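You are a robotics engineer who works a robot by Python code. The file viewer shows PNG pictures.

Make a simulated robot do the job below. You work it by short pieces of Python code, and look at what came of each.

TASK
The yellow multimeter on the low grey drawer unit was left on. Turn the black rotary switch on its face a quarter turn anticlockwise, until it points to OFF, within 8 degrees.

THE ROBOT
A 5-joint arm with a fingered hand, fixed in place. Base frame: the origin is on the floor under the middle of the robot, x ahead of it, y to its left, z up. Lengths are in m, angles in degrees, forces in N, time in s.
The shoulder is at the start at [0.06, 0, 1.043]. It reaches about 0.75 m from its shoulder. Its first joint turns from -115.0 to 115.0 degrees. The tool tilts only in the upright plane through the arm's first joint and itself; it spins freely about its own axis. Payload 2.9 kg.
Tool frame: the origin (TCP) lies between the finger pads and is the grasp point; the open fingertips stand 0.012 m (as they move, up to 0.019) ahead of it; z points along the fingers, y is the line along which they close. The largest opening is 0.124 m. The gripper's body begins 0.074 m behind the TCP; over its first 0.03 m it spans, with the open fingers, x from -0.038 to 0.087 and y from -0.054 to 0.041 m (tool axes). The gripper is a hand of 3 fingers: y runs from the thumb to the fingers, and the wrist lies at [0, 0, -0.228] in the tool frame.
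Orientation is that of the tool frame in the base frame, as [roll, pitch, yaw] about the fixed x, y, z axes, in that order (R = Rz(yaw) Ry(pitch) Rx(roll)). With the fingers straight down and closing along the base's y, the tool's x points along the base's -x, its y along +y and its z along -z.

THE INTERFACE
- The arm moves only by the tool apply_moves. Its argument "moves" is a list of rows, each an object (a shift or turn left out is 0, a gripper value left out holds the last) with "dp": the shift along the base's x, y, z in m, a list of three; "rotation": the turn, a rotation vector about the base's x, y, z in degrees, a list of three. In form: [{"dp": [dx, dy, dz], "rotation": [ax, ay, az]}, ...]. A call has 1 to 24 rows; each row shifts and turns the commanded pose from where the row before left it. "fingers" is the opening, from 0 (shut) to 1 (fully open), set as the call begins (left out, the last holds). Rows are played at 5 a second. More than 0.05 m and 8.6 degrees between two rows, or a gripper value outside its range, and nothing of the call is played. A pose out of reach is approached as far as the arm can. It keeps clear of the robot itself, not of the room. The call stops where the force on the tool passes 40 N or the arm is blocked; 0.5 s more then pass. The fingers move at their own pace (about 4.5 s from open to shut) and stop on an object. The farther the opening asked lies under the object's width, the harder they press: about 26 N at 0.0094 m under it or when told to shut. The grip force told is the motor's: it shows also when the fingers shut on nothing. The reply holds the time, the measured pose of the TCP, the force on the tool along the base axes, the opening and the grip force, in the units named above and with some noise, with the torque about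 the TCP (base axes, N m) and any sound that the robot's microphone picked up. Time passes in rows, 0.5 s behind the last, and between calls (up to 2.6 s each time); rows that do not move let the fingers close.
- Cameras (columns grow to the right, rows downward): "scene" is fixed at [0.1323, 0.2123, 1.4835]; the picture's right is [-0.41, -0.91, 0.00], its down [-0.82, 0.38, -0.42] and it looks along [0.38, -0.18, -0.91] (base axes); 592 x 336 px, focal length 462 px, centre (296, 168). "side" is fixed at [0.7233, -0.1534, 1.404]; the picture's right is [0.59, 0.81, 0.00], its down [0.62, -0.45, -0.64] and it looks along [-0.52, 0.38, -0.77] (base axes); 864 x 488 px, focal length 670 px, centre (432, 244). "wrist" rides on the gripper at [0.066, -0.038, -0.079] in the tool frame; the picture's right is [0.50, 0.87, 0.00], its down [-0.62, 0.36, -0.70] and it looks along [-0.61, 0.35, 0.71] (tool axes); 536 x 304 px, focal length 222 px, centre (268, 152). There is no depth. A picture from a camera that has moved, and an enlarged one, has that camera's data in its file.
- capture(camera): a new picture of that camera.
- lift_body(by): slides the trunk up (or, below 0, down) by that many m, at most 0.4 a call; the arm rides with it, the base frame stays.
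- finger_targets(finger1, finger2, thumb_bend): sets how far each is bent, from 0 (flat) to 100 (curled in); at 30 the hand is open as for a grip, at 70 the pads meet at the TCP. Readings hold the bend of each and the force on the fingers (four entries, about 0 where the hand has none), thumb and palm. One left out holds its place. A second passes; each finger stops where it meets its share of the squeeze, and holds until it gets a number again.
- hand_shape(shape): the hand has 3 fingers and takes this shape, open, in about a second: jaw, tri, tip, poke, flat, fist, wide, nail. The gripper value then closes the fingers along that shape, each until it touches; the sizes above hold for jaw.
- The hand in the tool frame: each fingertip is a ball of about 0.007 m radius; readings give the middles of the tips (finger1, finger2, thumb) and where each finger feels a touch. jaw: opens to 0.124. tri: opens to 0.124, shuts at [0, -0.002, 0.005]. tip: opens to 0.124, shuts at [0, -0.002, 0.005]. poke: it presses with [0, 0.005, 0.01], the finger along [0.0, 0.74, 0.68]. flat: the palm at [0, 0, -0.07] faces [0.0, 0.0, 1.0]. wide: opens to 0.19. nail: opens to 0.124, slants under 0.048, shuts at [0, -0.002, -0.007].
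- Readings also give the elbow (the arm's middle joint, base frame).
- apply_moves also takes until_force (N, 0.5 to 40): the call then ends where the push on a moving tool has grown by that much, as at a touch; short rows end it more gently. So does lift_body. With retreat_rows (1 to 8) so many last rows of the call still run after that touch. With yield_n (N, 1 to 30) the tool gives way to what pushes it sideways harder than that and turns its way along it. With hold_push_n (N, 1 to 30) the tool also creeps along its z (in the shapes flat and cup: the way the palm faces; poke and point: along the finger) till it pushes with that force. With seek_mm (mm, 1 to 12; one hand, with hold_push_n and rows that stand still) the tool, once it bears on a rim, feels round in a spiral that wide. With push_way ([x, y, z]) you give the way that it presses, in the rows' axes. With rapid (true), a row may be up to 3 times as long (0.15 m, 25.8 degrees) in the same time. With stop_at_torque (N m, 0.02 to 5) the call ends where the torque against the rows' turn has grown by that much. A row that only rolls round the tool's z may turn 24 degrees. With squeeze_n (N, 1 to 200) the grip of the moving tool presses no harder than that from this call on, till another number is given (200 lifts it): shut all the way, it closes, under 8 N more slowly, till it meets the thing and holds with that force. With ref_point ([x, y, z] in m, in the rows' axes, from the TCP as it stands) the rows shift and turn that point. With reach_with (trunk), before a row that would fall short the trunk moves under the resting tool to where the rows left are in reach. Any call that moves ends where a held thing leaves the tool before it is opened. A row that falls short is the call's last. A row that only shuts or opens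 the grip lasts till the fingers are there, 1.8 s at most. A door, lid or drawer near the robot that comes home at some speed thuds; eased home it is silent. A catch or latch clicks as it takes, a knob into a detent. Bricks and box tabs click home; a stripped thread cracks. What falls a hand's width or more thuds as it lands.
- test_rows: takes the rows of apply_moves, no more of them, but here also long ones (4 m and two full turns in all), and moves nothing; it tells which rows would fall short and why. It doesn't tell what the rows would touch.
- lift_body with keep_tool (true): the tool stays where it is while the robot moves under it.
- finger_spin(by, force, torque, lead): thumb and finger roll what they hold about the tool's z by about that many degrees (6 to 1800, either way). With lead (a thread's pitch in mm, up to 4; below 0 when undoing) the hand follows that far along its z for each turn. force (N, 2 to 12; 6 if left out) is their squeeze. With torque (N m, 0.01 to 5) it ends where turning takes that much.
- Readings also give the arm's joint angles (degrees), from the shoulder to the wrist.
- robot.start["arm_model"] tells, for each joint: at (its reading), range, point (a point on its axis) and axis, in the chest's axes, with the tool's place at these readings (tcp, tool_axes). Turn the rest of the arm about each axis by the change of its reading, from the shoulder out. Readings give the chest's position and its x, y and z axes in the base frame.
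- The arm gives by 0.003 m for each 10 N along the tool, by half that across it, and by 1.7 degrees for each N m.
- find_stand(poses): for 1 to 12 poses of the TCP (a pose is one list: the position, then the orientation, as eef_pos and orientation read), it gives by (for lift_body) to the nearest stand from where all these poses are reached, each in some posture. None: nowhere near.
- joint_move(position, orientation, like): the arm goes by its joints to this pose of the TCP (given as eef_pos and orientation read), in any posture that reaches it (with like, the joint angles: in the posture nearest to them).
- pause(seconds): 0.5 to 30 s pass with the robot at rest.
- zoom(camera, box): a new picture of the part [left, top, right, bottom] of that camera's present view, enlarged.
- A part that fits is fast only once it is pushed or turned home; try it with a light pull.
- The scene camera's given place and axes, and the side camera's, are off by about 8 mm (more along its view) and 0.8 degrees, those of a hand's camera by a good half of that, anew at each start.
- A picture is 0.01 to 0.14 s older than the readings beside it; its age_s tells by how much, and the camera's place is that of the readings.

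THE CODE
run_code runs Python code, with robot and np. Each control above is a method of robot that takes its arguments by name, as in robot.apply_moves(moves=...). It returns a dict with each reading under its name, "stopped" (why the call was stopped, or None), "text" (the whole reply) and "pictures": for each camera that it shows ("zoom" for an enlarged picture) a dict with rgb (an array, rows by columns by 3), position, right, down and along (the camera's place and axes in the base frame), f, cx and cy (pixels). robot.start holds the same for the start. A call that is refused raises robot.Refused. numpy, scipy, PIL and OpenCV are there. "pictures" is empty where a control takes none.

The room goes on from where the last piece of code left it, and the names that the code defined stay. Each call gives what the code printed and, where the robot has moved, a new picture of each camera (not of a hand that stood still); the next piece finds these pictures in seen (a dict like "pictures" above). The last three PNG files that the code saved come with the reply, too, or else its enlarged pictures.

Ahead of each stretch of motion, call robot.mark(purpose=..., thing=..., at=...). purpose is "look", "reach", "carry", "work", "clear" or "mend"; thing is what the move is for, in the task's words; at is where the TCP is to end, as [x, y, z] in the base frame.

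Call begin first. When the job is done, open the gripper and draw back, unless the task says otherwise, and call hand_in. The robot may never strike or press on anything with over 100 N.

Request:
begin()

```text
The code runs in /workdir/runs/start0.
t: 0.0
eef_pos: [0.4093, -0.0959, 0.9307]
orientation: [-180.0, 0.0, -180.0]
wrist_force: [-0.1, 0.0, -1.0]
wrist_torque: [0.0, -0.01, -0.01]
finger_gap: 0.1241
finger_force: 0.0
shape: jaw
bend: [30.0, 30.0, 30.0]
finger forces: [0.1, 0.1, 0.1, 0.0, 0.1, 0.0]
fingertips: [[0.0585, 0.0333, 0.005], [-0.0595, 0.0339, 0.0053], [-0.0001, -0.0695, 0.0054]]
joint angles: [15.6, 28.9, 0.0, 102.5, 0.0, 48.6, -105.6]
elbow: [0.226, -0.0467, 1.2819]
trunk travel left (down, up): [-0.584, 0.406]
chest position: [-0.0004, -0.0004, 1.0421]
chest axes: [[1.0, -0.0002, -0.0006], [0.0002, 1.0, -0.0007], [0.0006, 0.0007, 1.0]]
at 0 s; pictures: scene, wrist, side
```

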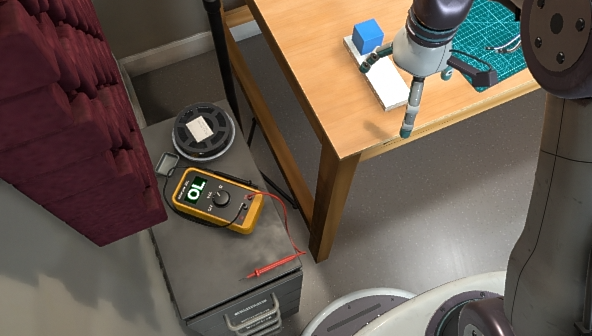

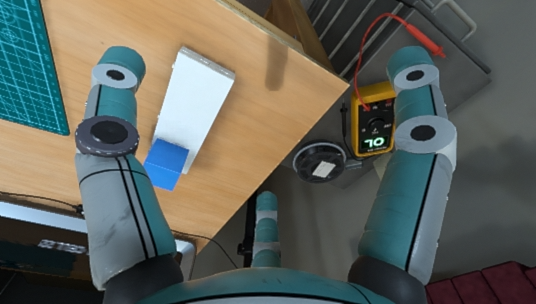

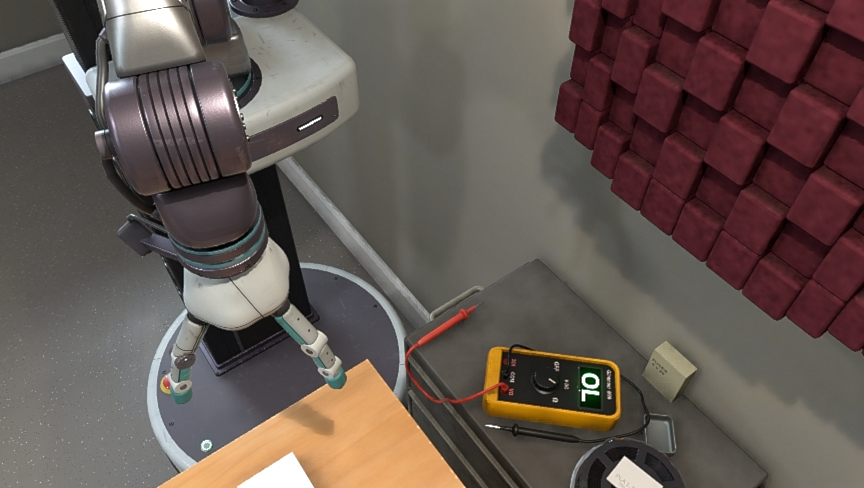

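```python
from PIL import Image
import json
print({k:v for k,v in robot.start.items() if k not in('pictures','text')})
z1=robot.zoom(camera='scene',box=[170,160,270,240])['pictures']['zoom']
z2=robot.zoom(camera='side',box=[475,335,635,440])['pictures']['zoom']
z3=robot.zoom(camera='wrist',box=[335,80,415,165])['pictures']['zoom']
for i,z in enumerate((z1,z2,z3)):
    print({k:(v if k!='rgb' else v.shape) for k,v in z.items()})
    Image.fromarray(z['rgb']).save(f'z{i}.png')
```

```text
{'stopped': None, 't': 0.0, 'eef_pos': [0.4093, -0.0959, 0.9307], 'orientation': [-180.0, 0.0, -180.0], 'wrist_force': [-0.1, 0.0, -1.0], 'wrist_torque': [0.0, -0.01, -0.01], 'finger_gap': 0.1241, 'finger_force': 0.0, 'shape': 'jaw', 'bend': [30.0, 30.0, 30.0], 'finger forces': [0.1, 0.1, 0.1, 0.0, 0.1, 0.0], 'fingertips': [[0.0585, 0.0333, 0.005], [-0.0595, 0.0339, 0.0053], [-0.0001, -0.0695, 0.0054]], 'joint angles': [15.6, 28.9, 0.0, 102.5, 0.0, 48.6, -105.6], 'elbow': [0.226, -0.0467, 1.2819], 'trunk travel left (down, up)': [-0.584, 0.406], 'chest position': [-0.0004, -0.0004, 1.0421], 'chest axes': [[1.0, -0.0002, -0.0006], [0.0002, 1.0, -0.0007], [0.0006, 0.0007, 1.0]], 'arm_model': {'at': [15.57, 28.92, 0.0, 102.53, 0.0, 48.55, -105.56], 'range': [[-112.0, 112.0], [-18.0, 155.0], [0.0, 0.0], [2.0, 147.0], [0.0, 0.0], [-115.0, 115.0], [-172.0, 172.0]], 'point': [[0.0595, -0.0007, -0.0999], [0.0594, -0.0007, 0.0001], [0.1004, -0.0122, 0.0773], [0.2239, -0.0468, 0.2414], [0.2972, -0.0672, 0.2183], [0.4083, -0.0981, 0.1165], [0.4084, -0.098, 0.0465]], 'axis': [[0.0006, 0.0007, -1.0], [0.2685, 0.9633, 0.0008], [0.0, 0.0, 0.0], [0.2685, 0.9633, 0.0008], [0.0, 0.0, 0.0], [0.2685, 0.9633, 0.0008], [0.0006, 0.0007, -1.0]], 'slides': [False, False, False, False, False, False, False], 'tcp':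 [0.4085, -0.0979, -0.1117], 'tool_axes': [[-1.0, 0.0002, -0.0006], [0.0002, 1.0, 0.0007], [0.0006, 0.0007, -1.0]]}}
{'position': array([0.1323, 0.2123, 1.4835]), 'right': array([-0.415 , -0.9098,  0.    ]), 'down': array([-0.8247,  0.3762, -0.4222]), 'along': array([ 0.3841, -0.1752, -0.9065]), 'f': 1938.6, 'cx': 615.2, 'cy': 33.6, 'age_s': 0.103, 'rgb': (336, 592, 3)}
{'position': array([ 0.7233, -0.1534,  1.404 ]), 'right': array([0.5874, 0.8093, 0.    ]), 'down': array([ 0.6211, -0.4508, -0.6411]), 'along': array([-0.5189,  0.3766, -0.7674]), 'f': 3115.7, 'cx': -139.7, 'cy': -422.9, 'age_s': 0.079, 'rgb': (488, 864, 3)}
{'position': array([ 0.3434, -0.135 ,  1.0104]), 'right': array([-5.005e-01,  8.657e-01,  3.000e-04]), 'down': array([0.6185, 0.3573, 0.6998]), 'along': array([ 0.6058,  0.3505, -0.7143]), 'f': 795.3, 'cx': -114.7, 'cy': 257.5, 'age_s': 0.107, 'rgb': (304, 536, 3)}
at 0 s; pictures: z0.png, z1.png, z2.png
```

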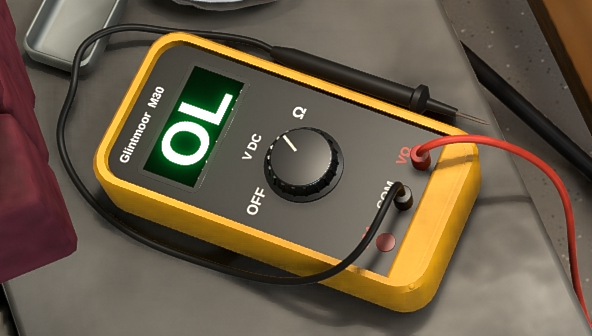

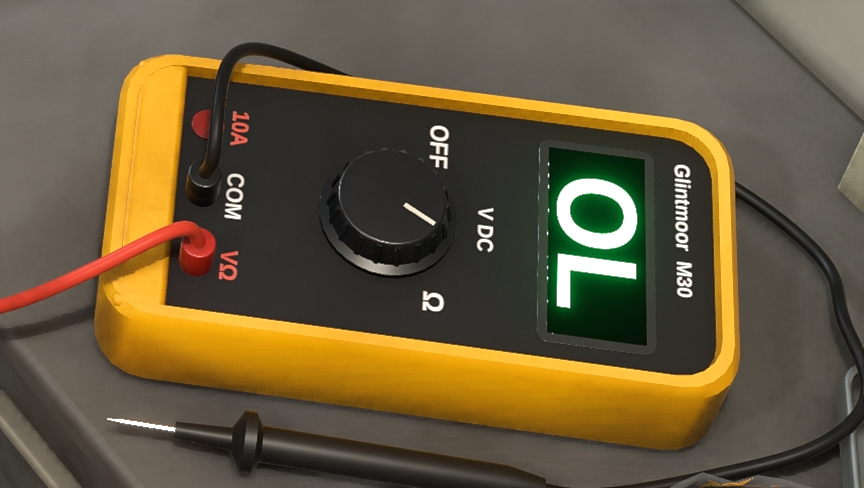

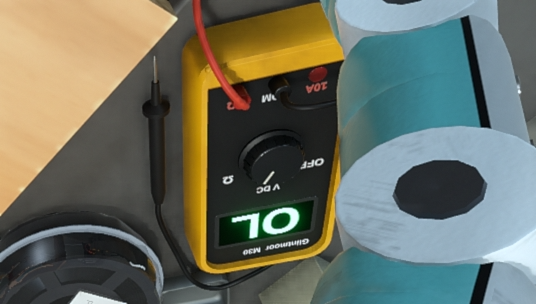

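```python
def ray(c,uv):
    d=np.array(c['along'])+np.array(c['right'])*(uv[0]-c['cx'])/c['f']+np.array(c['down'])*(uv[1]-c['cy'])/c['f']
    return np.array(c['position']),d/np.linalg.norm(d)
def tri(obs):
    A=np.zeros((3,3));b=np.zeros(3);rs=[ray(c,uv) for c,uv in obs]
    for p,d in rs:
        M=np.eye(3)-np.outer(d,d);A+=M;b+=M@p
    X=np.linalg.solve(A,b)
    return X,[round(float(np.linalg.norm(np.cross(X-p,d))),4) for p,d in rs]
def proj(c,X):
    v=np.array(X)-c['position'];z=v@c['along']
    return np.array([c['cx']+c['f']*(v@c['right'])/z,c['cy']+c['f']*(v@c['down'])/z])
np.set_printoptions(precision=4,suppress=True)
pts={'ptr_in':[(296,149),(406,205),(273,172)],
'ptr_out':[(284,136),(434,223),(264,184)],
'OFF':[(256,201),(438,147),(313,163)],
'Ohm':[(300,113),(432,301),(228,180)],
'VDC':[(252,146),(485,230),(268,188)],
'10Ajack':[(386,242),(203,124),(318,75)],
'O':[(181,146),(597,205),(282,219)],
'redtop':[(421,153),(198,240),(240,102)],
}
P={}
for k,v in pts.items():
    X,e=tri(list(zip((z1,z2),v[:2])));P[k]=X
    X3,e3=tri(list(zip((z1,z2,z3),v)))
    print(k,X,e,X3,e3)
a=robot.zoom(camera='scene',box=[196,183,246,213])['pictures']['zoom']
b=robot.zoom(camera='side',box=[505,355,585,407])['pictures']['zoom']
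c=robot.zoom(camera='side',box=[400,240,800,488])['pictures']['zoom']
for i,z in enumerate((a,b,c)):
    print({k:(v if k!='rgb' else v.shape) for k,v in z.items()})
    Image.fromarray(z['rgb']).save(f'z{i}.png')
```

```text
ptr_in [0.4849 0.2054 0.6617] [0.0052, 0.0052] [0.4833 0.2059 0.6513] [0.0093, 0.004, 0.0065]
ptr_out [0.4931 0.208  0.6615] [0.0053, 0.0053] [0.4918 0.2085 0.6512] [0.0093, 0.0042, 0.0063]
OFF [0.4733 0.2305 0.6502] [0.0057, 0.0057] [0.4714 0.2313 0.6399] [0.0098, 0.0041, 0.0066]
Ohm [0.5061 0.1973 0.6499] [0.0052, 0.0052] [0.5049 0.1977 0.6398] [0.009, 0.0041, 0.0061]
VDC [0.4993 0.2231 0.6505] [0.0055, 0.0055] [0.4979 0.2238 0.6398] [0.0097, 0.0042, 0.0066]
10Ajack [0.4303 0.1833 0.6502] [0.0062, 0.0062] [0.4285 0.1832 0.6412] [0.0096, 0.0047, 0.0058]
O [0.512  0.2525 0.6517] [0.0058, 0.0058] [0.5112 0.2536 0.6392] [0.0104, 0.0051, 0.0073]
redtop [0.46   0.1543 0.6607] [0.0052, 0.0052] [0.4586 0.1538 0.6506] [0.0091, 0.0044, 0.0064]
{'position': array([0.1323, 0.2123, 1.4835]), 'right': array([-0.415 , -0.9098,  0.    ]), 'down': array([-0.8247,  0.3762, -0.4222]), 'along': array([ 0.3841, -0.1752, -0.9065]), 'f': 5169.7, 'cx': 1136.0, 'cy': -168.0, 'age_s': 0.103, 'rgb': (336, 592, 3)}
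{'position': array([ 0.7233, -0.1534,  1.404 ]), 'right': array([0.5874, 0.8093, 0.    ]), 'down': array([ 0.6211, -0.4508, -0.6411]), 'along': array([-0.5189,  0.3766, -0.7674]), 'f': 6291.3, 'cx': -628.5, 'cy': -1041.7, 'age_s': 0.079, 'rgb': (488, 864, 3)}
{'position': array([ 0.7233, -0.1534,  1.404 ]), 'right': array([0.5874, 0.8093, 0.    ]), 'down': array([ 0.6211, -0.4508, -0.6411]), 'along': array([-0.5189,  0.3766, -0.7674]), 'f': 1319.1, 'cx': 101.4, 'cy': 7.9, 'age_s': 0.079, 'rgb': (488, 864, 3)}
at 0 s; pictures: z0.png, z1.png, z2.png
```

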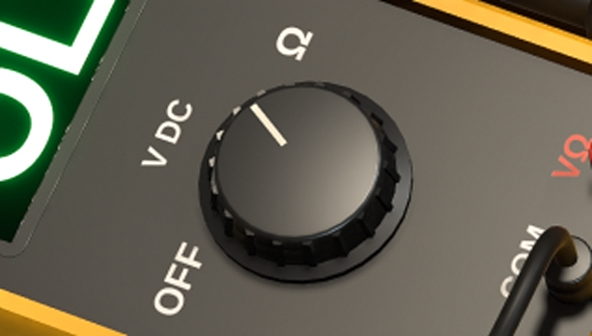

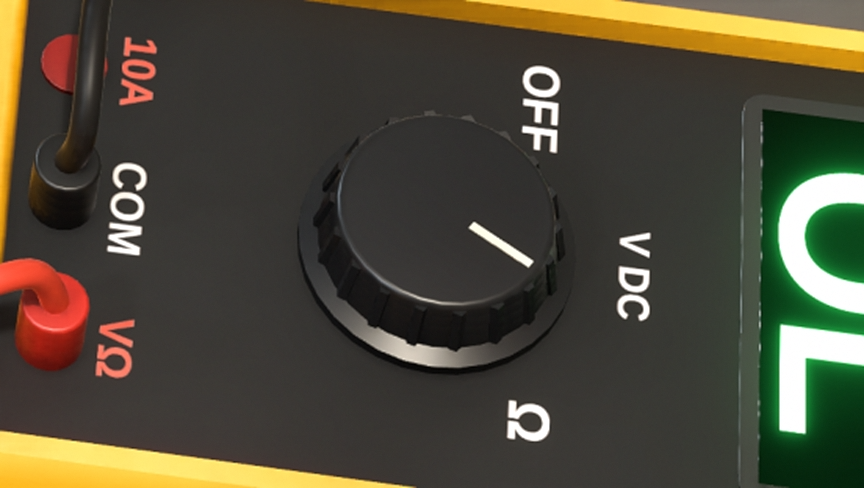

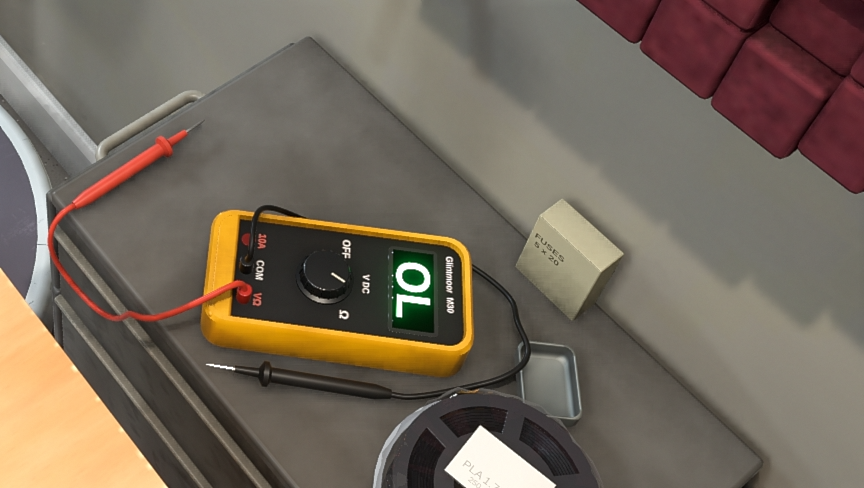

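```python
S=robot.start['pictures'];sc,sd,wr=S['scene'],S['side'],S['wrist']
def onz(c,uv,z):
    p,d=ray(c,uv);return p+d*(z-p[2])/d[2]
print('desk corner',tri([(sc,(341,158)),(sd,(367,359)),(wr,(350,84))]))
print('desk edges',onz(sc,(250,0),0.75),onz(sc,(540,82),0.75))
print('red probe tip',tri([(sc,(240,280)),(sd,(483,302))]))
for uv in [(537,259),(767,476),(406,338)]: print('unit',onz(sd,uv,0.61))
for uv in [(186,320),(302,268),(141,130),(226,99)]: print('unit sc',onz(sc,uv,0.61))
for uv in [(100,246),(166,219),(85,0),(0,175)]: print('foam sc',[onz(sc,uv,z) for z in (0.8,0.9,1.0,1.1)])
for uv in [(556,120),(864,352),(575,0)]: print('foam sd',[onz(sd,uv,z) for z in (0.7,0.8,0.9,1.0)])
# knob
for c_,ps in ((a,[(217,165),(381,155),(298,83),(298,236)]),(b,[(337,205),(555,215),(446,116),(446,303)])):
    Q=np.array([onz(c_,p,0.6615) for p in ps]);print(Q.mean(0),np.linalg.norm(Q[0]-Q[1]),np.linalg.norm(Q[2]-Q[3]))
from scipy.spatial.transform import Rotation as Rot
def Rm(o): return Rot.from_euler('xyz',o,degrees=True).as_matrix()
s=robot.start
for t in s['fingertips']:
    X=np.array(s['eef_pos'])+Rm(s['orientation'])@t
    print(X,proj(sc,X),proj(sd,X),proj(wr,X))
f1=robot.zoom(camera='scene',box=[330,40,490,160])['pictures']['zoom']
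f2=robot.zoom(camera='side',box=[150,290,390,430])['pictures']['zoom']
f3=robot.zoom(camera='scene',box=[0,0,350,336])['pictures']['zoom']
import cv2
for i,z in enumerate((f1,f2,f3)):
    im=z['rgb'].copy()
    for t in s['fingertips']:
        X=np.array(s['eef_pos'])+Rm(s['orientation'])@t
        u=proj(z,X);r=0.007*z['f']/((X-z['position'])@z['along'])
        cv2.circle(im,(int(u[0]),int(u[1])),int(r),(255,0,0),1)
    Image.fromarray(im).save(f'z{i}.png')
```

```text
desk corner (array([0.4018, 0.    , 0.7956]), [0.0083, 0.0036, 0.006])
desk edges [ 0.8393 -0.0035  0.75  ] [ 0.4144 -0.4311  0.75  ]
red probe tip (array([0.3282, 0.2297, 0.6256]), [0.006, 0.006])
unit [0.3038 0.3476 0.61  ]
unit [0.7149 0.3482 0.61  ]
unit [0.3023 0.1078 0.61  ]
unit sc [0.3089 0.3506 0.61  ]
unit sc [0.3074 0.1199 0.61  ]
unit sc [0.7248 0.3118 0.61  ]
unit sc [0.723  0.1155 0.61  ]
foam sc [array([0.4265, 0.4043, 0.8   ]), array([0.3835, 0.3762, 0.9   ]), array([0.3404, 0.3481, 1.    ]), array([0.2974, 0.32  , 1.1   ])]
foam sc [array([0.4262, 0.3002, 0.8   ]), array([0.3832, 0.2873, 0.9   ]), array([0.3402, 0.2745, 1.    ]), array([0.2972, 0.2616, 1.1   ])]
foam sc [array([0.9258, 0.3065, 0.8   ]), array([0.8097, 0.2927, 0.9   ]), array([0.6936, 0.2789, 1.    ]), array([0.5775, 0.2652, 1.1   ])]
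foam sc [array([0.6098, 0.5222, 0.8   ]), array([0.5399, 0.4769, 0.9   ]), array([0.4701, 0.4315, 1.    ]), array([0.4002, 0.3862, 1.1   ])]
foam sd [array([0.1535, 0.5081, 0.7   ]), array([0.2344, 0.4142, 0.8   ]), array([0.3154, 0.3202, 0.9   ]), array([0.3963, 0.2262, 1.    ])]
foam sd [array([0.6907, 0.5141, 0.7   ]), array([0.6953, 0.4192, 0.8   ]), array([0.7   , 0.3244, 0.9   ]), array([0.7046, 0.2296, 1.    ])]
foam sd [array([-0.0935,  0.7869,  0.7   ]), array([0.0225, 0.6533, 0.8   ]), array([0.1385, 0.5197, 0.9   ]), array([0.2545, 0.3862, 1.    ])]
[0.4838 0.2088 0.6615] 0.02787508949599471 0.027997097377298132
[0.4785 0.1994 0.6615] 0.02862507085586423 0.027725594247458622
[ 0.3508 -0.0626  0.9257] [411.3949 133.1765] [268.1337 282.7285] [413.0851  81.0478]
[ 0.4688 -0.062   0.9254] [370.2578  69.9856] [337.1429 379.0918] [268.5591 212.5237]
[ 0.4094 -0.1654  0.9253] [451.5194  76.2106] [184.4865 393.6341] [121.4623  78.9631]
at 0 s; pictures: z0.png, z1.png, z2.png
```

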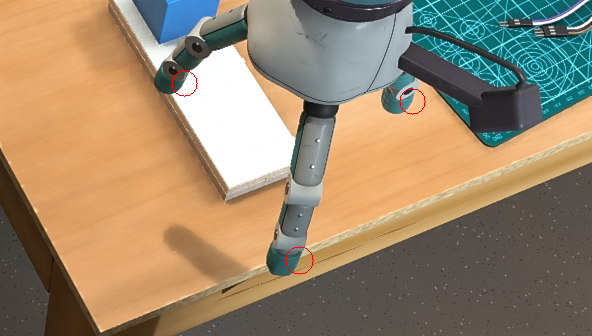

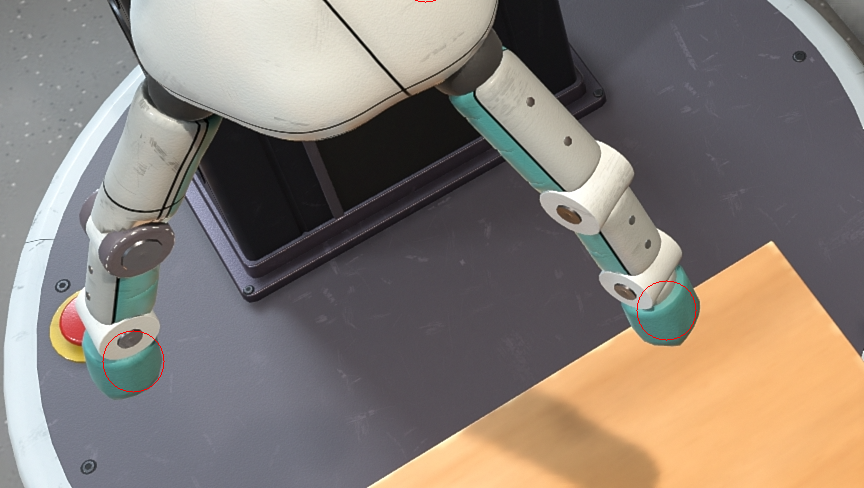

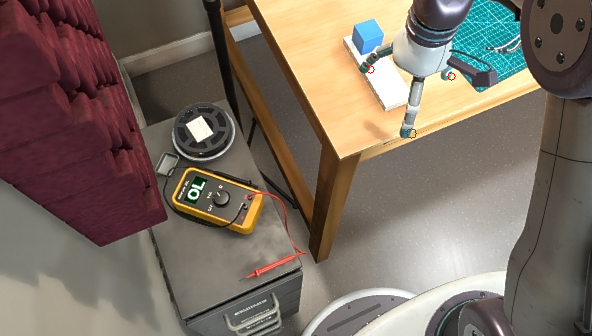

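```python
g1=robot.zoom(camera='scene',box=[40,110,200,260])['pictures']['zoom']
g2=robot.zoom(camera='side',box=[530,0,864,360])['pictures']['zoom']
Image.fromarray(g1['rgb']).save('z0.png');Image.fromarray(g2['rgb']).save('z1.png')
print(tri([(sc,(166,219)),(sd,(556,120))]))
def ony(c,uv,y):
    p,d=ray(c,uv);return p+d*(y-p[1])/d[1]
p0=np.array(s['eef_pos']);p3=np.array([0.480,0.206,0.712])
c1=np.array([0.43,0.08,0.91]);c2=np.array([0.472,0.18,0.80])
def bez(t): return (1-t)**3*p0+3*(1-t)**2*t*c1+3*(1-t)*t*t*c2+t**3*p3
N=16
u=np.linspace(0,1,N+1);tt=u*u*(3-2*u)*0.7+0.3*u
W=np.array([bez(t) for t in tt])
rows=[{'dp':list(map(float,W[i+1]-W[i])),'rotation':[0,0,float(-30*(tt[i+1]-tt[i]))]} for i in range(N)]
print(W,np.linalg.norm(np.diff(W,axis=0),axis=1))
print(robot.test_rows(moves=rows+[{'dp':[0,0,-0.065]},{'rotation':[0,0,105]}])['text'])
```

```text
(array([0.3581, 0.2769, 0.9514]), [0.0046, 0.0046])
[[ 0.4093 -0.0959  0.9307]
 [ 0.411  -0.082   0.9289]
 [ 0.4138 -0.0613  0.9253]
 [ 0.4176 -0.0354  0.9195]
 [ 0.4226 -0.0063  0.9108]
 [ 0.4285  0.0243  0.8991]
 [ 0.4351  0.055   0.8842]
 [ 0.4422  0.0843  0.8665]
 [ 0.4494  0.1113  0.8466]
 [ 0.4563  0.135   0.8252]
 [ 0.4627  0.1551  0.8034]
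 [ 0.4681  0.1714  0.7821]
 [ 0.4725  0.1841  0.7622]
 [ 0.4757  0.1933  0.7447]
 [ 0.4779  0.1997  0.7301]
 [ 0.4793  0.2038  0.7191]
 [ 0.48    0.206   0.712 ]] [0.0141 0.0212 0.0268 0.0308 0.0334 0.0347 0.035  0.0343 0.0327 0.0304
 0.0274 0.0239 0.0201 0.0161 0.0118 0.0074]
every row is in reach
fingertips at the last pose, as now bent (base frame): [[0.432, 0.156, 0.642], [0.462, 0.27, 0.642], [0.546, 0.187, 0.642]]
at 0 s; pictures: scene, wrist, side, z0.png, z1.png
```

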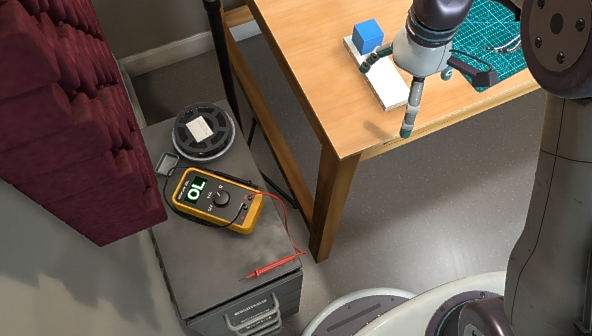

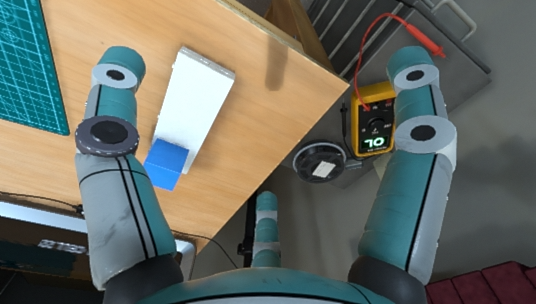

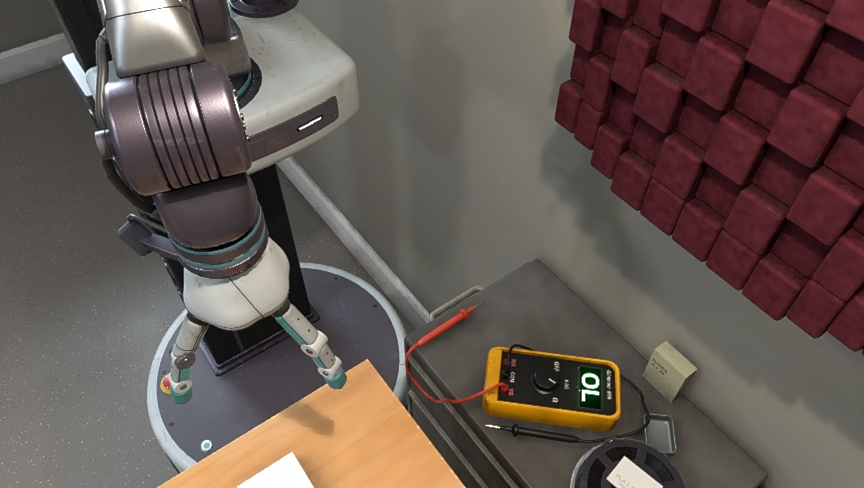

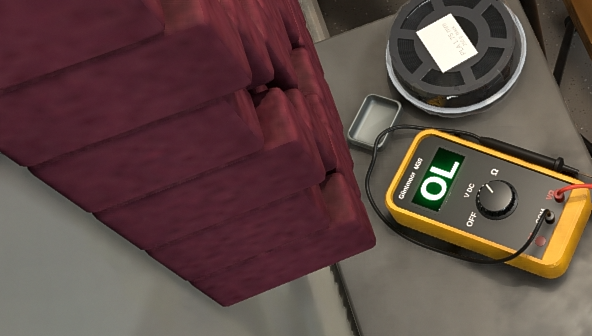

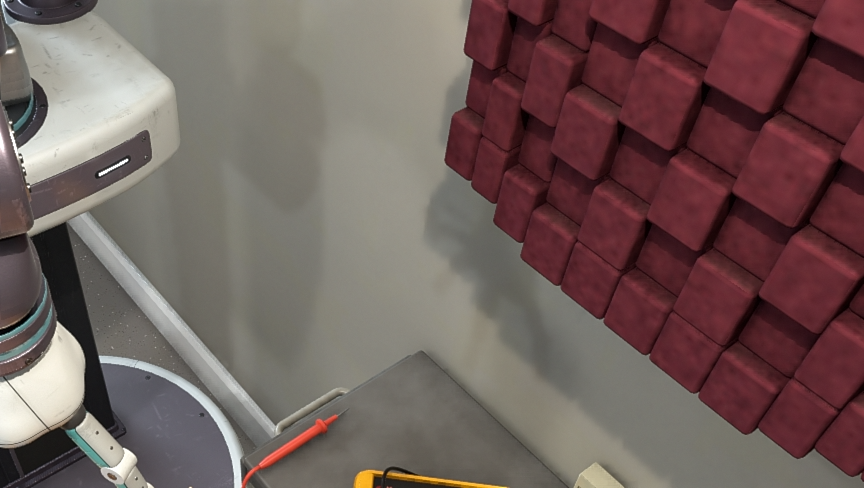

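```python
p3=np.array([0.479,0.200,0.705]);c2=np.array([0.472,0.172,0.795])
W=np.array([bez(t) for t in tt])
rows=[{'dp':list(map(float,W[i+1]-W[i])),'rotation':[0,0,float(-30*(tt[i+1]-tt[i]))]} for i in range(N)]
robot.mark(purpose='reach',thing='black rotary switch of the multimeter',at=[0.48,0.205,0.66])
r=robot.apply_moves(moves=rows,fingers=0.42)
print(r['text'])
r1=r
```

```text
t: 3.8
eef_pos: [0.4799, 0.199, 0.7044]
orientation: [-179.6, -0.1, 150.4]
wrist_force: [0.5, -0.3, -1.2]
wrist_torque: [0.0, -0.02, -0.03]
finger_gap: 0.0523
finger_force: 0.0
shape: jaw
bend: [53.0, 53.0, 53.0]
finger forces: [0.1, 0.0, 0.1, 0.1, 0.0, 0.0]
fingertips: [[0.028, 0.0159, 0.005], [-0.0284, 0.0161, 0.0051], [-0.0005, -0.0321, 0.0054]]
joint angles: [-25.2, 75.4, 0.0, 64.5, 0.0, 40.4, -35.1]
elbow: [0.325, 0.1246, 1.0846]
joints allow a turn about the tool's z of: [200.0, -130.0]
trunk travel left (down, up): [-0.584, 0.406]
chest position: [0.0012, 0.0017, 1.0429]
chest axes: [[1.0, 0.0, -0.0011], [0.0, 1.0, -0.002], [0.0011, 0.002, 1.0]]
at 4 s; pictures: scene, wrist, side
```

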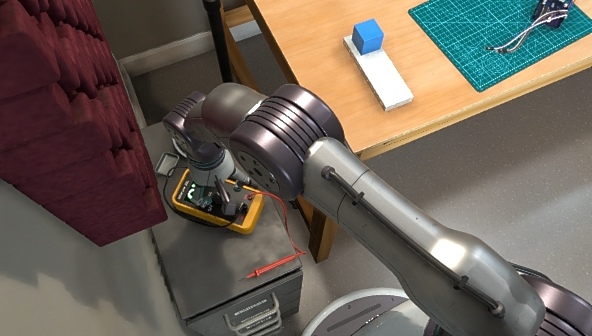

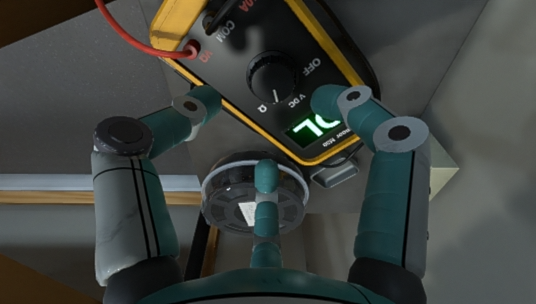

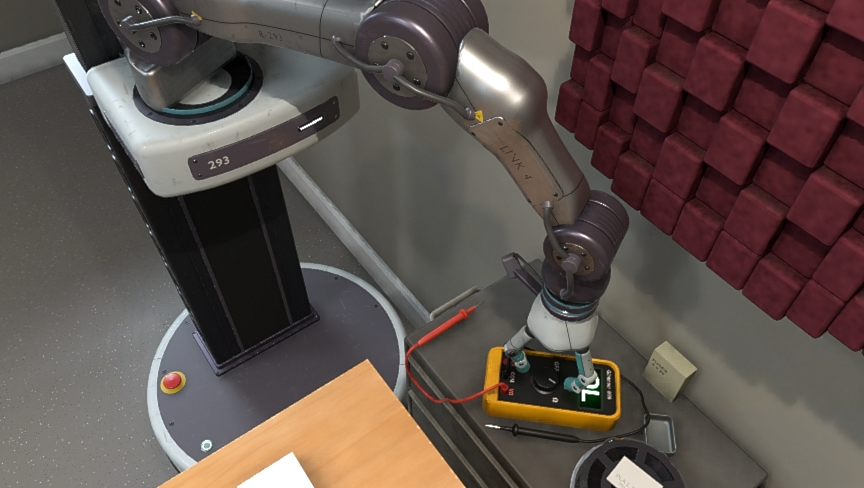

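```python
w1=robot.zoom(camera='wrist',box=[170,10,370,200])['pictures']['zoom']
w1k=robot.zoom(camera='wrist',box=[215,45,335,115])['pictures']['zoom']
s1=robot.zoom(camera='side',box=[480,335,620,415])['pictures']['zoom']
def tipsW(r): return [np.array(r['eef_pos'])+Rm(r['orientation'])@t for t in r['fingertips']]
def show(z,name,r=None,k=2,extra=()):
    im=cv2.resize(z['rgb'],None,fx=k,fy=k,interpolation=cv2.INTER_CUBIC)
    if r is not None:
        for X in tipsW(r):
            u=proj(z,X)*k;rad=k*0.007*z['f']/((X-z['position'])@z['along'])
            cv2.circle(im,(int(u[0]),int(u[1])),int(rad),(255,0,0),1);cv2.circle(im,(int(u[0]),int(u[1])),2,(255,0,0),1)
    for X in extra:
        u=proj(z,X)*k;cv2.circle(im,(int(round(u[0])),int(round(u[1]))),1,(0,255,255),-1)
    Image.fromarray(im).save(name)
show(w1,'z0.png',r1);show(w1k,'z1.png');show(s1,'z2.png',r1,k=1)
for z in (w1,w1k,s1): print({k:(v if k!='rgb' else v.shape) for k,v in z.items()})
```

```text
{'position': array([0.4031, 0.1975, 0.7842]), 'right': array([-0.0049,  1.    , -0.0032]), 'down': array([0.7153, 0.0057, 0.6989]), 'along': array([ 0.6989,  0.0011, -0.7153]), 'f': 355.8, 'cx': 264.8, 'cy': 227.2, 'age_s': 0.082, 'rgb': (304, 536, 3)}
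{'position': array([0.4031, 0.1975, 0.7842]), 'right': array([-0.0049,  1.    , -0.0032]), 'down': array([0.7153, 0.0057, 0.6989]), 'along': array([ 0.6989,  0.0011, -0.7153]), 'f': 965.8, 'cx': 237.6, 'cy': 464.7, 'age_s': 0.082, 'rgb': (304, 536, 3)}
{'position': array([ 0.7233, -0.1534,  1.404 ]), 'right': array([0.5874, 0.8093, 0.    ]), 'down': array([ 0.6211, -0.4508, -0.6411]), 'along': array([-0.5189,  0.3766, -0.7674]), 'f': 4089.3, 'cx': -287.8, 'cy': -555.1, 'age_s': 0.087, 'rgb': (488, 864, 3)}
at 4 s; pictures: z0.png, z1.png, z2.png
```

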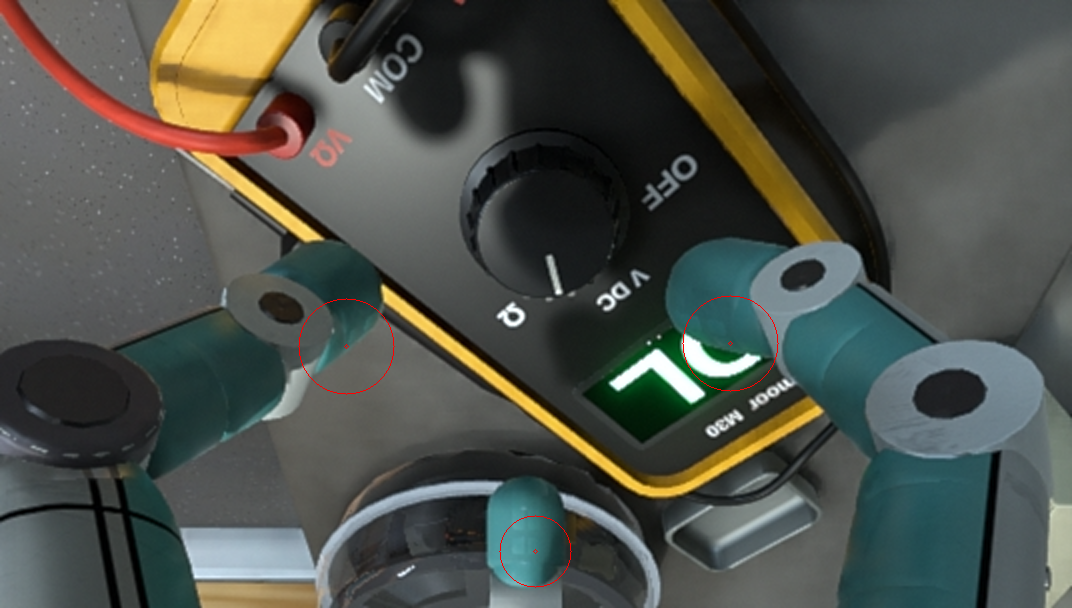

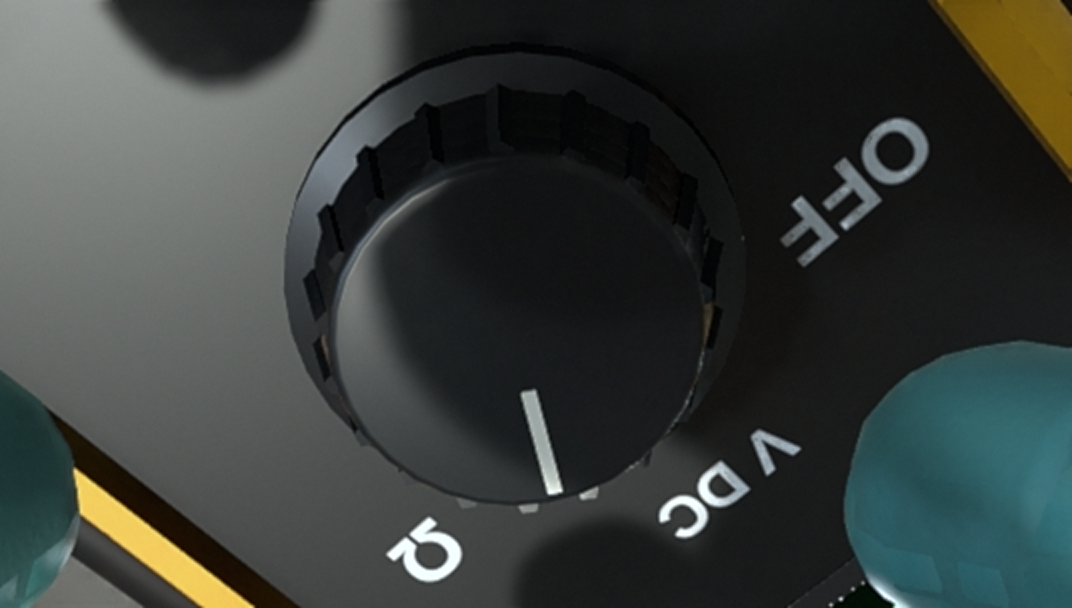

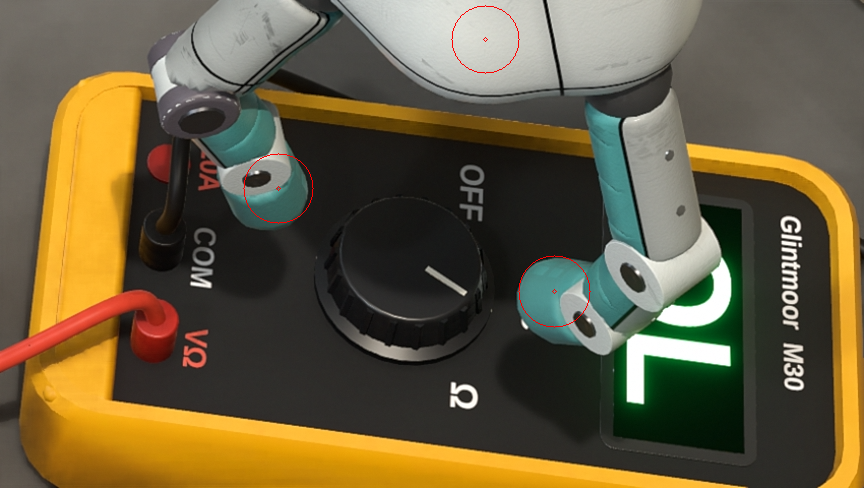

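```python
from scipy.optimize import least_squares
h=lambda x,y:((x+.5)/2-.5,(y+.5)/2-.5)
# view: (camera name, picture, reading or None)
V={'a':('sc',a,None),'z1':('sc',z1,None),'sc':('sc',sc,None),'f1':('sc',f1,None),
   'b':('sd',b,None),'z2':('sd',z2,None),'sd':('sd',sd,None),'f2':('sd',f2,None),'s1':('sd',s1,None),'c':('sd',c,None),
   'z3':('wr',z3,s),'wr':('wr',wr,s),'w1':('wr',w1,r1),'w1k':('wr',w1k,r1)}
OB={'ptr_in':{'a':(284,144),'b':(472,227),'z3':(273,172),'w1k':h(529,391)},
'ptr_out':{'a':(253,105),'b':(531,263),'z3':(264,184),'w1k':h(555,493)},
'OFF':{'a':(178,280),'b':(540,109),'z3':(313,163),'w1k':h(857,190)},
'Ohm':{'a':(294,43),'b':(528,421),'z3':(228,180),'w1k':h(426,550)},
'VDC':{'a':(167,135),'b':(634,276),'z3':(268,188),'w1k':h(728,484)},
'ctr':{'a':(298,160),'b':(446,210),'w1k':h(520,336)},
'VO':{'z1':(403,155),'z2':(228,264),'w1':h(331,150)},
'probe':{'z1':(489,124),'z2':(108,419),'z3':(155,56)},
'desk':{'f1':(101,332),'f2':(772,241),'z3':(177,18)},
}
TIP=[('f1',s,0,(283,260)),('f1',s,1,(168,80)),('f1',s,2,(397,98)),('f2',s,2,(124,366)),('f2',s,1,(663,314)),
('s1',r1,2,(268,193)),('s1',r1,1,(554,298)),
('w1',r1,0,h(718,289)),('w1',r1,2,h(332,290)),('w1',r1,1,h(526,514)),
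('wr',s,0,(411,66)),('wr',s,1,(267,202)),('wr',s,2,(123,66))]
CI={'sc':0,'sd':1,'wr':2}
def corr(cam,pic,x):
    q=x[6*CI[cam]:6*CI[cam]+6]
    A=np.array([pic['right'],pic['down'],pic['along']]).T
    A2=A@Rot.from_rotvec(q[3:]).as_matrix()
    d=dict(pic);d['position']=np.array(pic['position'])+A@q[:3];d['right'],d['down'],d['along']=A2.T
    return d
def solve(tipsig=0.002,verbose=True):
    names=list(OB)
    x0=np.concatenate([np.zeros(20)]+[tri([(V[v][1],uv) for v,uv in OB[n].items()])[0] for n in names])
    def res(x):
        R=[]
        for cam,i in CI.items():
            k=0.6 if cam=='wr' else 1
            R+=list(x[6*i:6*i+3]/(k*np.array([.006,.006,.009])))+list(x[6*i+3:6*i+6]/(k*np.radians(.6)))
        R+=list(x[18:20]/tipsig)
        C={v:corr(V[v][0],V[v][1],x) for v in V}
        for j,n in enumerate(names):
            X=x[20+3*j:23+3*j]
            for v,uv in OB[n].items():
                cc=C[v];dep=(X-cc['position'])@cc['along']
                R+=list((proj(cc,X)-uv)*dep/cc['f']/(0.001 if v=='z3' else 0.0004))
        for v,rd,i,uv in TIP:
            t=np.array(rd['fingertips'][i]);rad=np.array([t[0],t[1],0]);rad/=np.linalg.norm(rad)
            X=np.array(rd['eef_pos'])+Rm(rd['orientation'])@(t+rad*x[18]+[0,0,x[19]])
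            cc=C[v];dep=(X-cc['position'])@cc['along']
            R+=list((proj(cc,X)-uv)*dep/cc['f']/0.001)
        return np.array(R)
    o=least_squares(res,x0,x_scale=0.001)
    sig=np.sqrt(np.diag(np.linalg.inv(o.jac.T@o.jac)))
    x=o.x;PP={n:x[20+3*j:23+3*j] for j,n in enumerate(names)}
    if verbose:
        print('cost',o.cost,len(o.fun),'max',np.abs(o.fun).max())
        for cam,i in CI.items(): print(cam,x[6*i:6*i+3],np.degrees(x[6*i+3:6*i+6]))
        print('tip off',x[18:20])
        for j,n in enumerate(names): print(n,PP[n],sig[20+3*j:23+3*j])
    return x,PP
x,PP=solve(0.0005);x,PP=solve(0.003)
ang=lambda v:np.degrees(np.arctan2(v[1],v[0]))
print('ptr',ang(PP['ptr_out']-PP['ptr_in']),[ (n,ang(PP[n]-PP['ctr'])) for n in('ptr_out','Ohm','VDC','OFF')])
```

```text
cost 15.4092021284251 110 max 2.080151487636111
sc [ 0.0019 -0.0011 -0.0028] [-0.3474  0.5103 -0.2999]
sd [-0.     -0.0004  0.0037] [-0.0675  0.0494 -0.0245]
wr [ 0.0018  0.0075 -0.003 ] [ 0.0118 -0.1151 -0.0566]
tip off [0.0007 0.0001]
ptr_in [0.4807 0.2031 0.6561] [0.0005 0.0005 0.0011]
ptr_out [0.4893 0.2054 0.6567] [0.0005 0.0005 0.0011]
OFF [0.4693 0.2282 0.6451] [0.0006 0.0005 0.0012]
Ohm [0.5024 0.1947 0.6451] [0.0006 0.0004 0.0011]
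VDC [0.4952 0.2208 0.6451] [0.0006 0.0005 0.0011]
ctr [0.4767 0.2021 0.6557] [0.0005 0.0005 0.0011]
VO [0.4627 0.1583 0.6456] [0.0005 0.0005 0.0011]
probe [0.4701 0.1131 0.6209] [0.0006 0.0005 0.0014]
desk [ 0.4008 -0.0002  0.7995] [0.0005 0.0005 0.001 ]
cost 13.077049813289557 110 max 1.7588124645687044
sc [ 0.0005  0.0008 -0.0014] [-0.3019  0.6103 -0.3096]
sd [0.0015 0.0014 0.0042] [-0.0392 -0.0729  0.0032]
wr [ 0.0018  0.0057 -0.0018] [ 0.0173 -0.1488 -0.082 ]
tip off [0.0012 0.0028]
ptr_in [0.4806 0.203  0.6534] [0.0005 0.0005 0.0025]
ptr_out [0.4893 0.2054 0.654 ] [0.0005 0.0005 0.0025]
OFF [0.4691 0.2282 0.6423] [0.0006 0.0005 0.0025]
Ohm [0.5024 0.1947 0.6424] [0.0006 0.0004 0.0025]
VDC [0.4952 0.2208 0.6424] [0.0006 0.0005 0.0025]
ctr [0.4766 0.2021 0.653 ] [0.0005 0.0005 0.0025]
VO [0.4626 0.1582 0.6429] [0.0005 0.0005 0.0025]
probe [0.47   0.113  0.6182] [0.0007 0.0005 0.0027]
desk [ 0.4007 -0.0002  0.7967] [0.0005 0.0005 0.0024]
ptr 15.040296814194871 [('ptr_out', np.float64(14.505521062815141)), ('Ohm', np.float64(-16.025733877474902)), ('VDC', np.float64(45.19503286032134)), ('OFF', np.float64(105.87005514204616))]
at 4 s; pictures: none, as the robot has not moved
```

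```python
tgt=np.array([0.4767,0.2021,0.658])
d=tgt-np.array(r1['eef_pos'])
fz=np.array([.12,.2,.22,.2,.14,.08,.04]);fx=np.array([.35,.35,.3,0,0,0,0])
rows=[{'dp':[float(d[0]*i),float(d[1]*i),float(d[2]*k)]} for i,k in zip(fx,fz)]
robot.mark(purpose='reach',thing='black rotary switch of the multimeter',at=list(map(float,tgt)))
r2=robot.apply_moves(moves=rows,fingers=0.325,until_force=3)
print(r2['text'])
w2=robot.zoom(camera='wrist',box=[190,70,350,190])['pictures']['zoom']
s2=robot.zoom(camera='side',box=[480,335,620,415])['pictures']['zoom']
show(corr('wr',w2,x),'z0.png',r2,extra=PP.values());show(corr('sd',s2,x),'z1.png',r2,k=1,extra=PP.values())
```

```text
t: 6.5
eef_pos: [0.4763, 0.2009, 0.6607]
orientation: [-179.8, -0.1, 149.8]
wrist_force: [-0.3, 0.0, 0.5]
wrist_torque: [-0.02, 0.01, -0.03]
finger_gap: 0.0407
finger_force: 0.1
shape: jaw
bend: [57.0, 57.0, 57.0]
finger forces: [0.1, 0.2, 0.1, 0.0, 0.0, 0.0]
fingertips: [[0.0228, 0.0132, 0.0047], [-0.0232, 0.0139, 0.0047], [-0.0007, -0.0269, 0.0052]]
joint angles: [-25.8, 83.0, 0.0, 58.5, 0.0, 38.5, -34.0]
elbow: [0.3262, 0.1293, 1.0453]
joints allow a turn about the tool's z of: [200.0, -130.0]
trunk travel left (down, up): [-0.584, 0.406]
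chest position: [0.0012, 0.0017, 1.0429]
chest axes: [[1.0, 0.0, -0.001], [0.0, 1.0, -0.002], [0.001, 0.002, 1.0]]
stopped in row 7: the force on the tool changed by as much as was asked; the commanded pose now lies on the row's line, as far along as the tool got
at 6 s; pictures: scene, wrist, side, z0.png, z1.png
```

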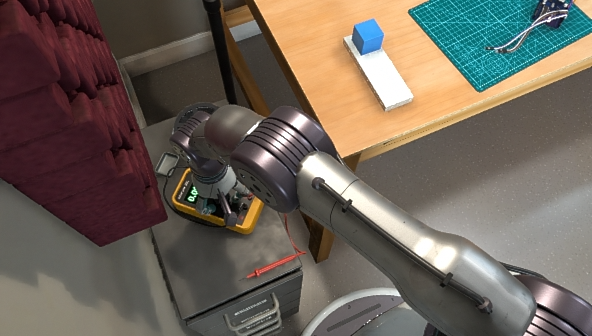

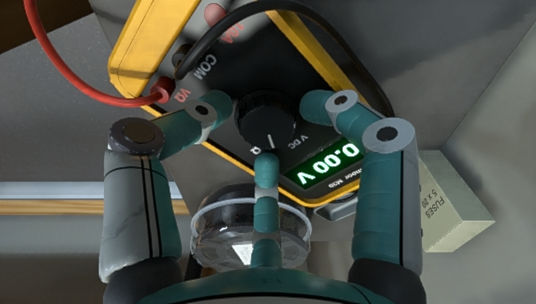

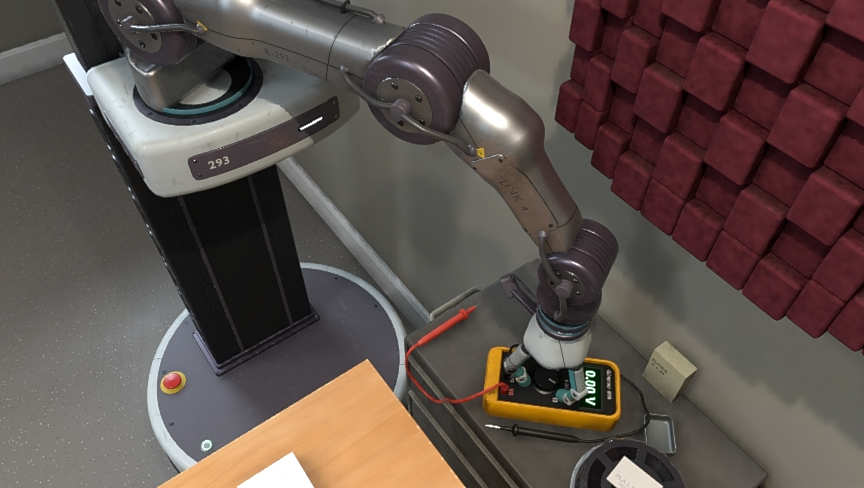

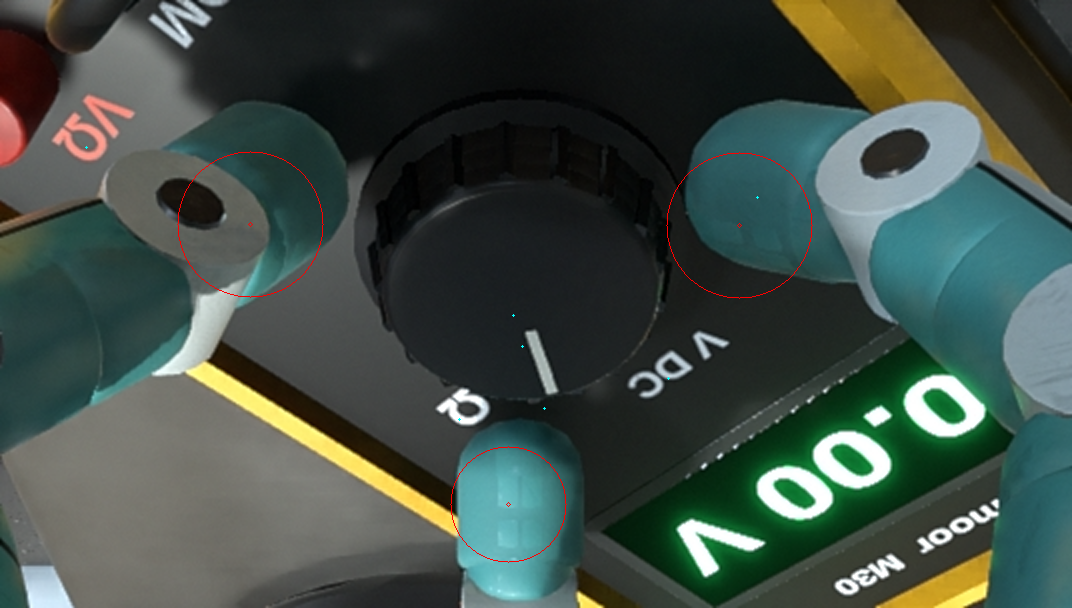

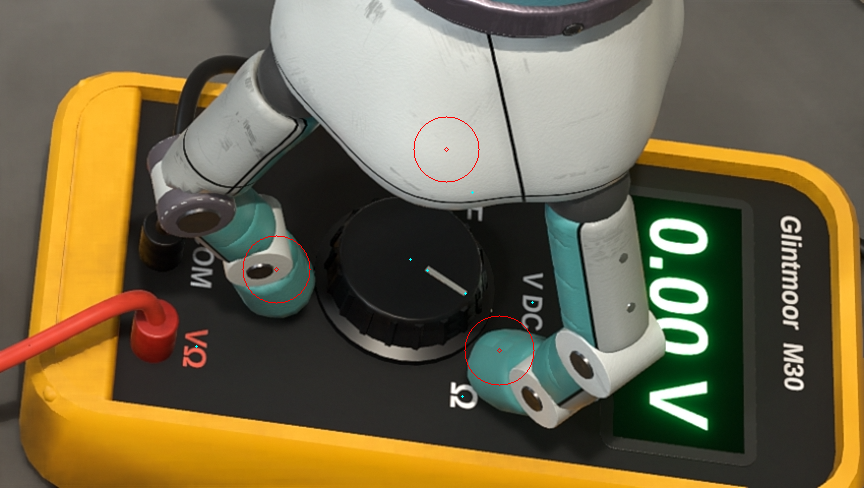

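```python
robot.mark(purpose='reach',thing='black rotary switch of the multimeter',at=[0.4763,0.2014,0.6616])
r3=robot.apply_moves(moves=[{'dp':[0,0.0005,0.0009]},{},{},{}],fingers=0.0,squeeze_n=14)
print(r3['text'])
w3=robot.zoom(camera='wrist',box=[190,70,350,190])['pictures']['zoom']
s3=robot.zoom(camera='side',box=[480,335,620,415])['pictures']['zoom']
show(w3,'z0.png');show(s3,'z1.png',k=1)
```

```text
t: 8.1
eef_pos: [0.4754, 0.2021, 0.6598]
orientation: [-179.7, -0.2, 149.8]
wrist_force: [0.2, 0.3, -2.4]
mean force: [-0.22, -0.79, -0.03]
wrist_torque: [-0.04, 0.02, 0.02]
finger_gap: 0.0324
finger_force: 10.8
shape: jaw
bend: [60.0, 60.0, 60.0]
finger forces: [9.0, 8.8, 0.1, 0.0, 9.0, 0.0]
fingertips: [[0.0194, 0.0106, 0.0052], [-0.0188, 0.0111, 0.0044], [-0.0002, -0.0215, 0.0052]]
touch: [[0.0156, 0.0104, 0.0053], [-0.0153, 0.0092, 0.005], [-0.0003, -0.0173, 0.0053]]
joint angles: [-25.8, 82.7, 0.0, 58.9, 0.0, 38.5, -34.0]
elbow: [0.3274, 0.1308, 1.049]
joints allow a turn about the tool's z of: [200.0, -130.0]
trunk travel left (down, up): [-0.584, 0.406]
chest position: [0.0015, 0.0018, 1.0428]
chest axes: [[1.0, 0.0, -0.0013], [0.0, 1.0, -0.0021], [0.0013, 0.0021, 1.0]]
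at 8 s; pictures: scene, wrist, side, z0.png, z1.png
```

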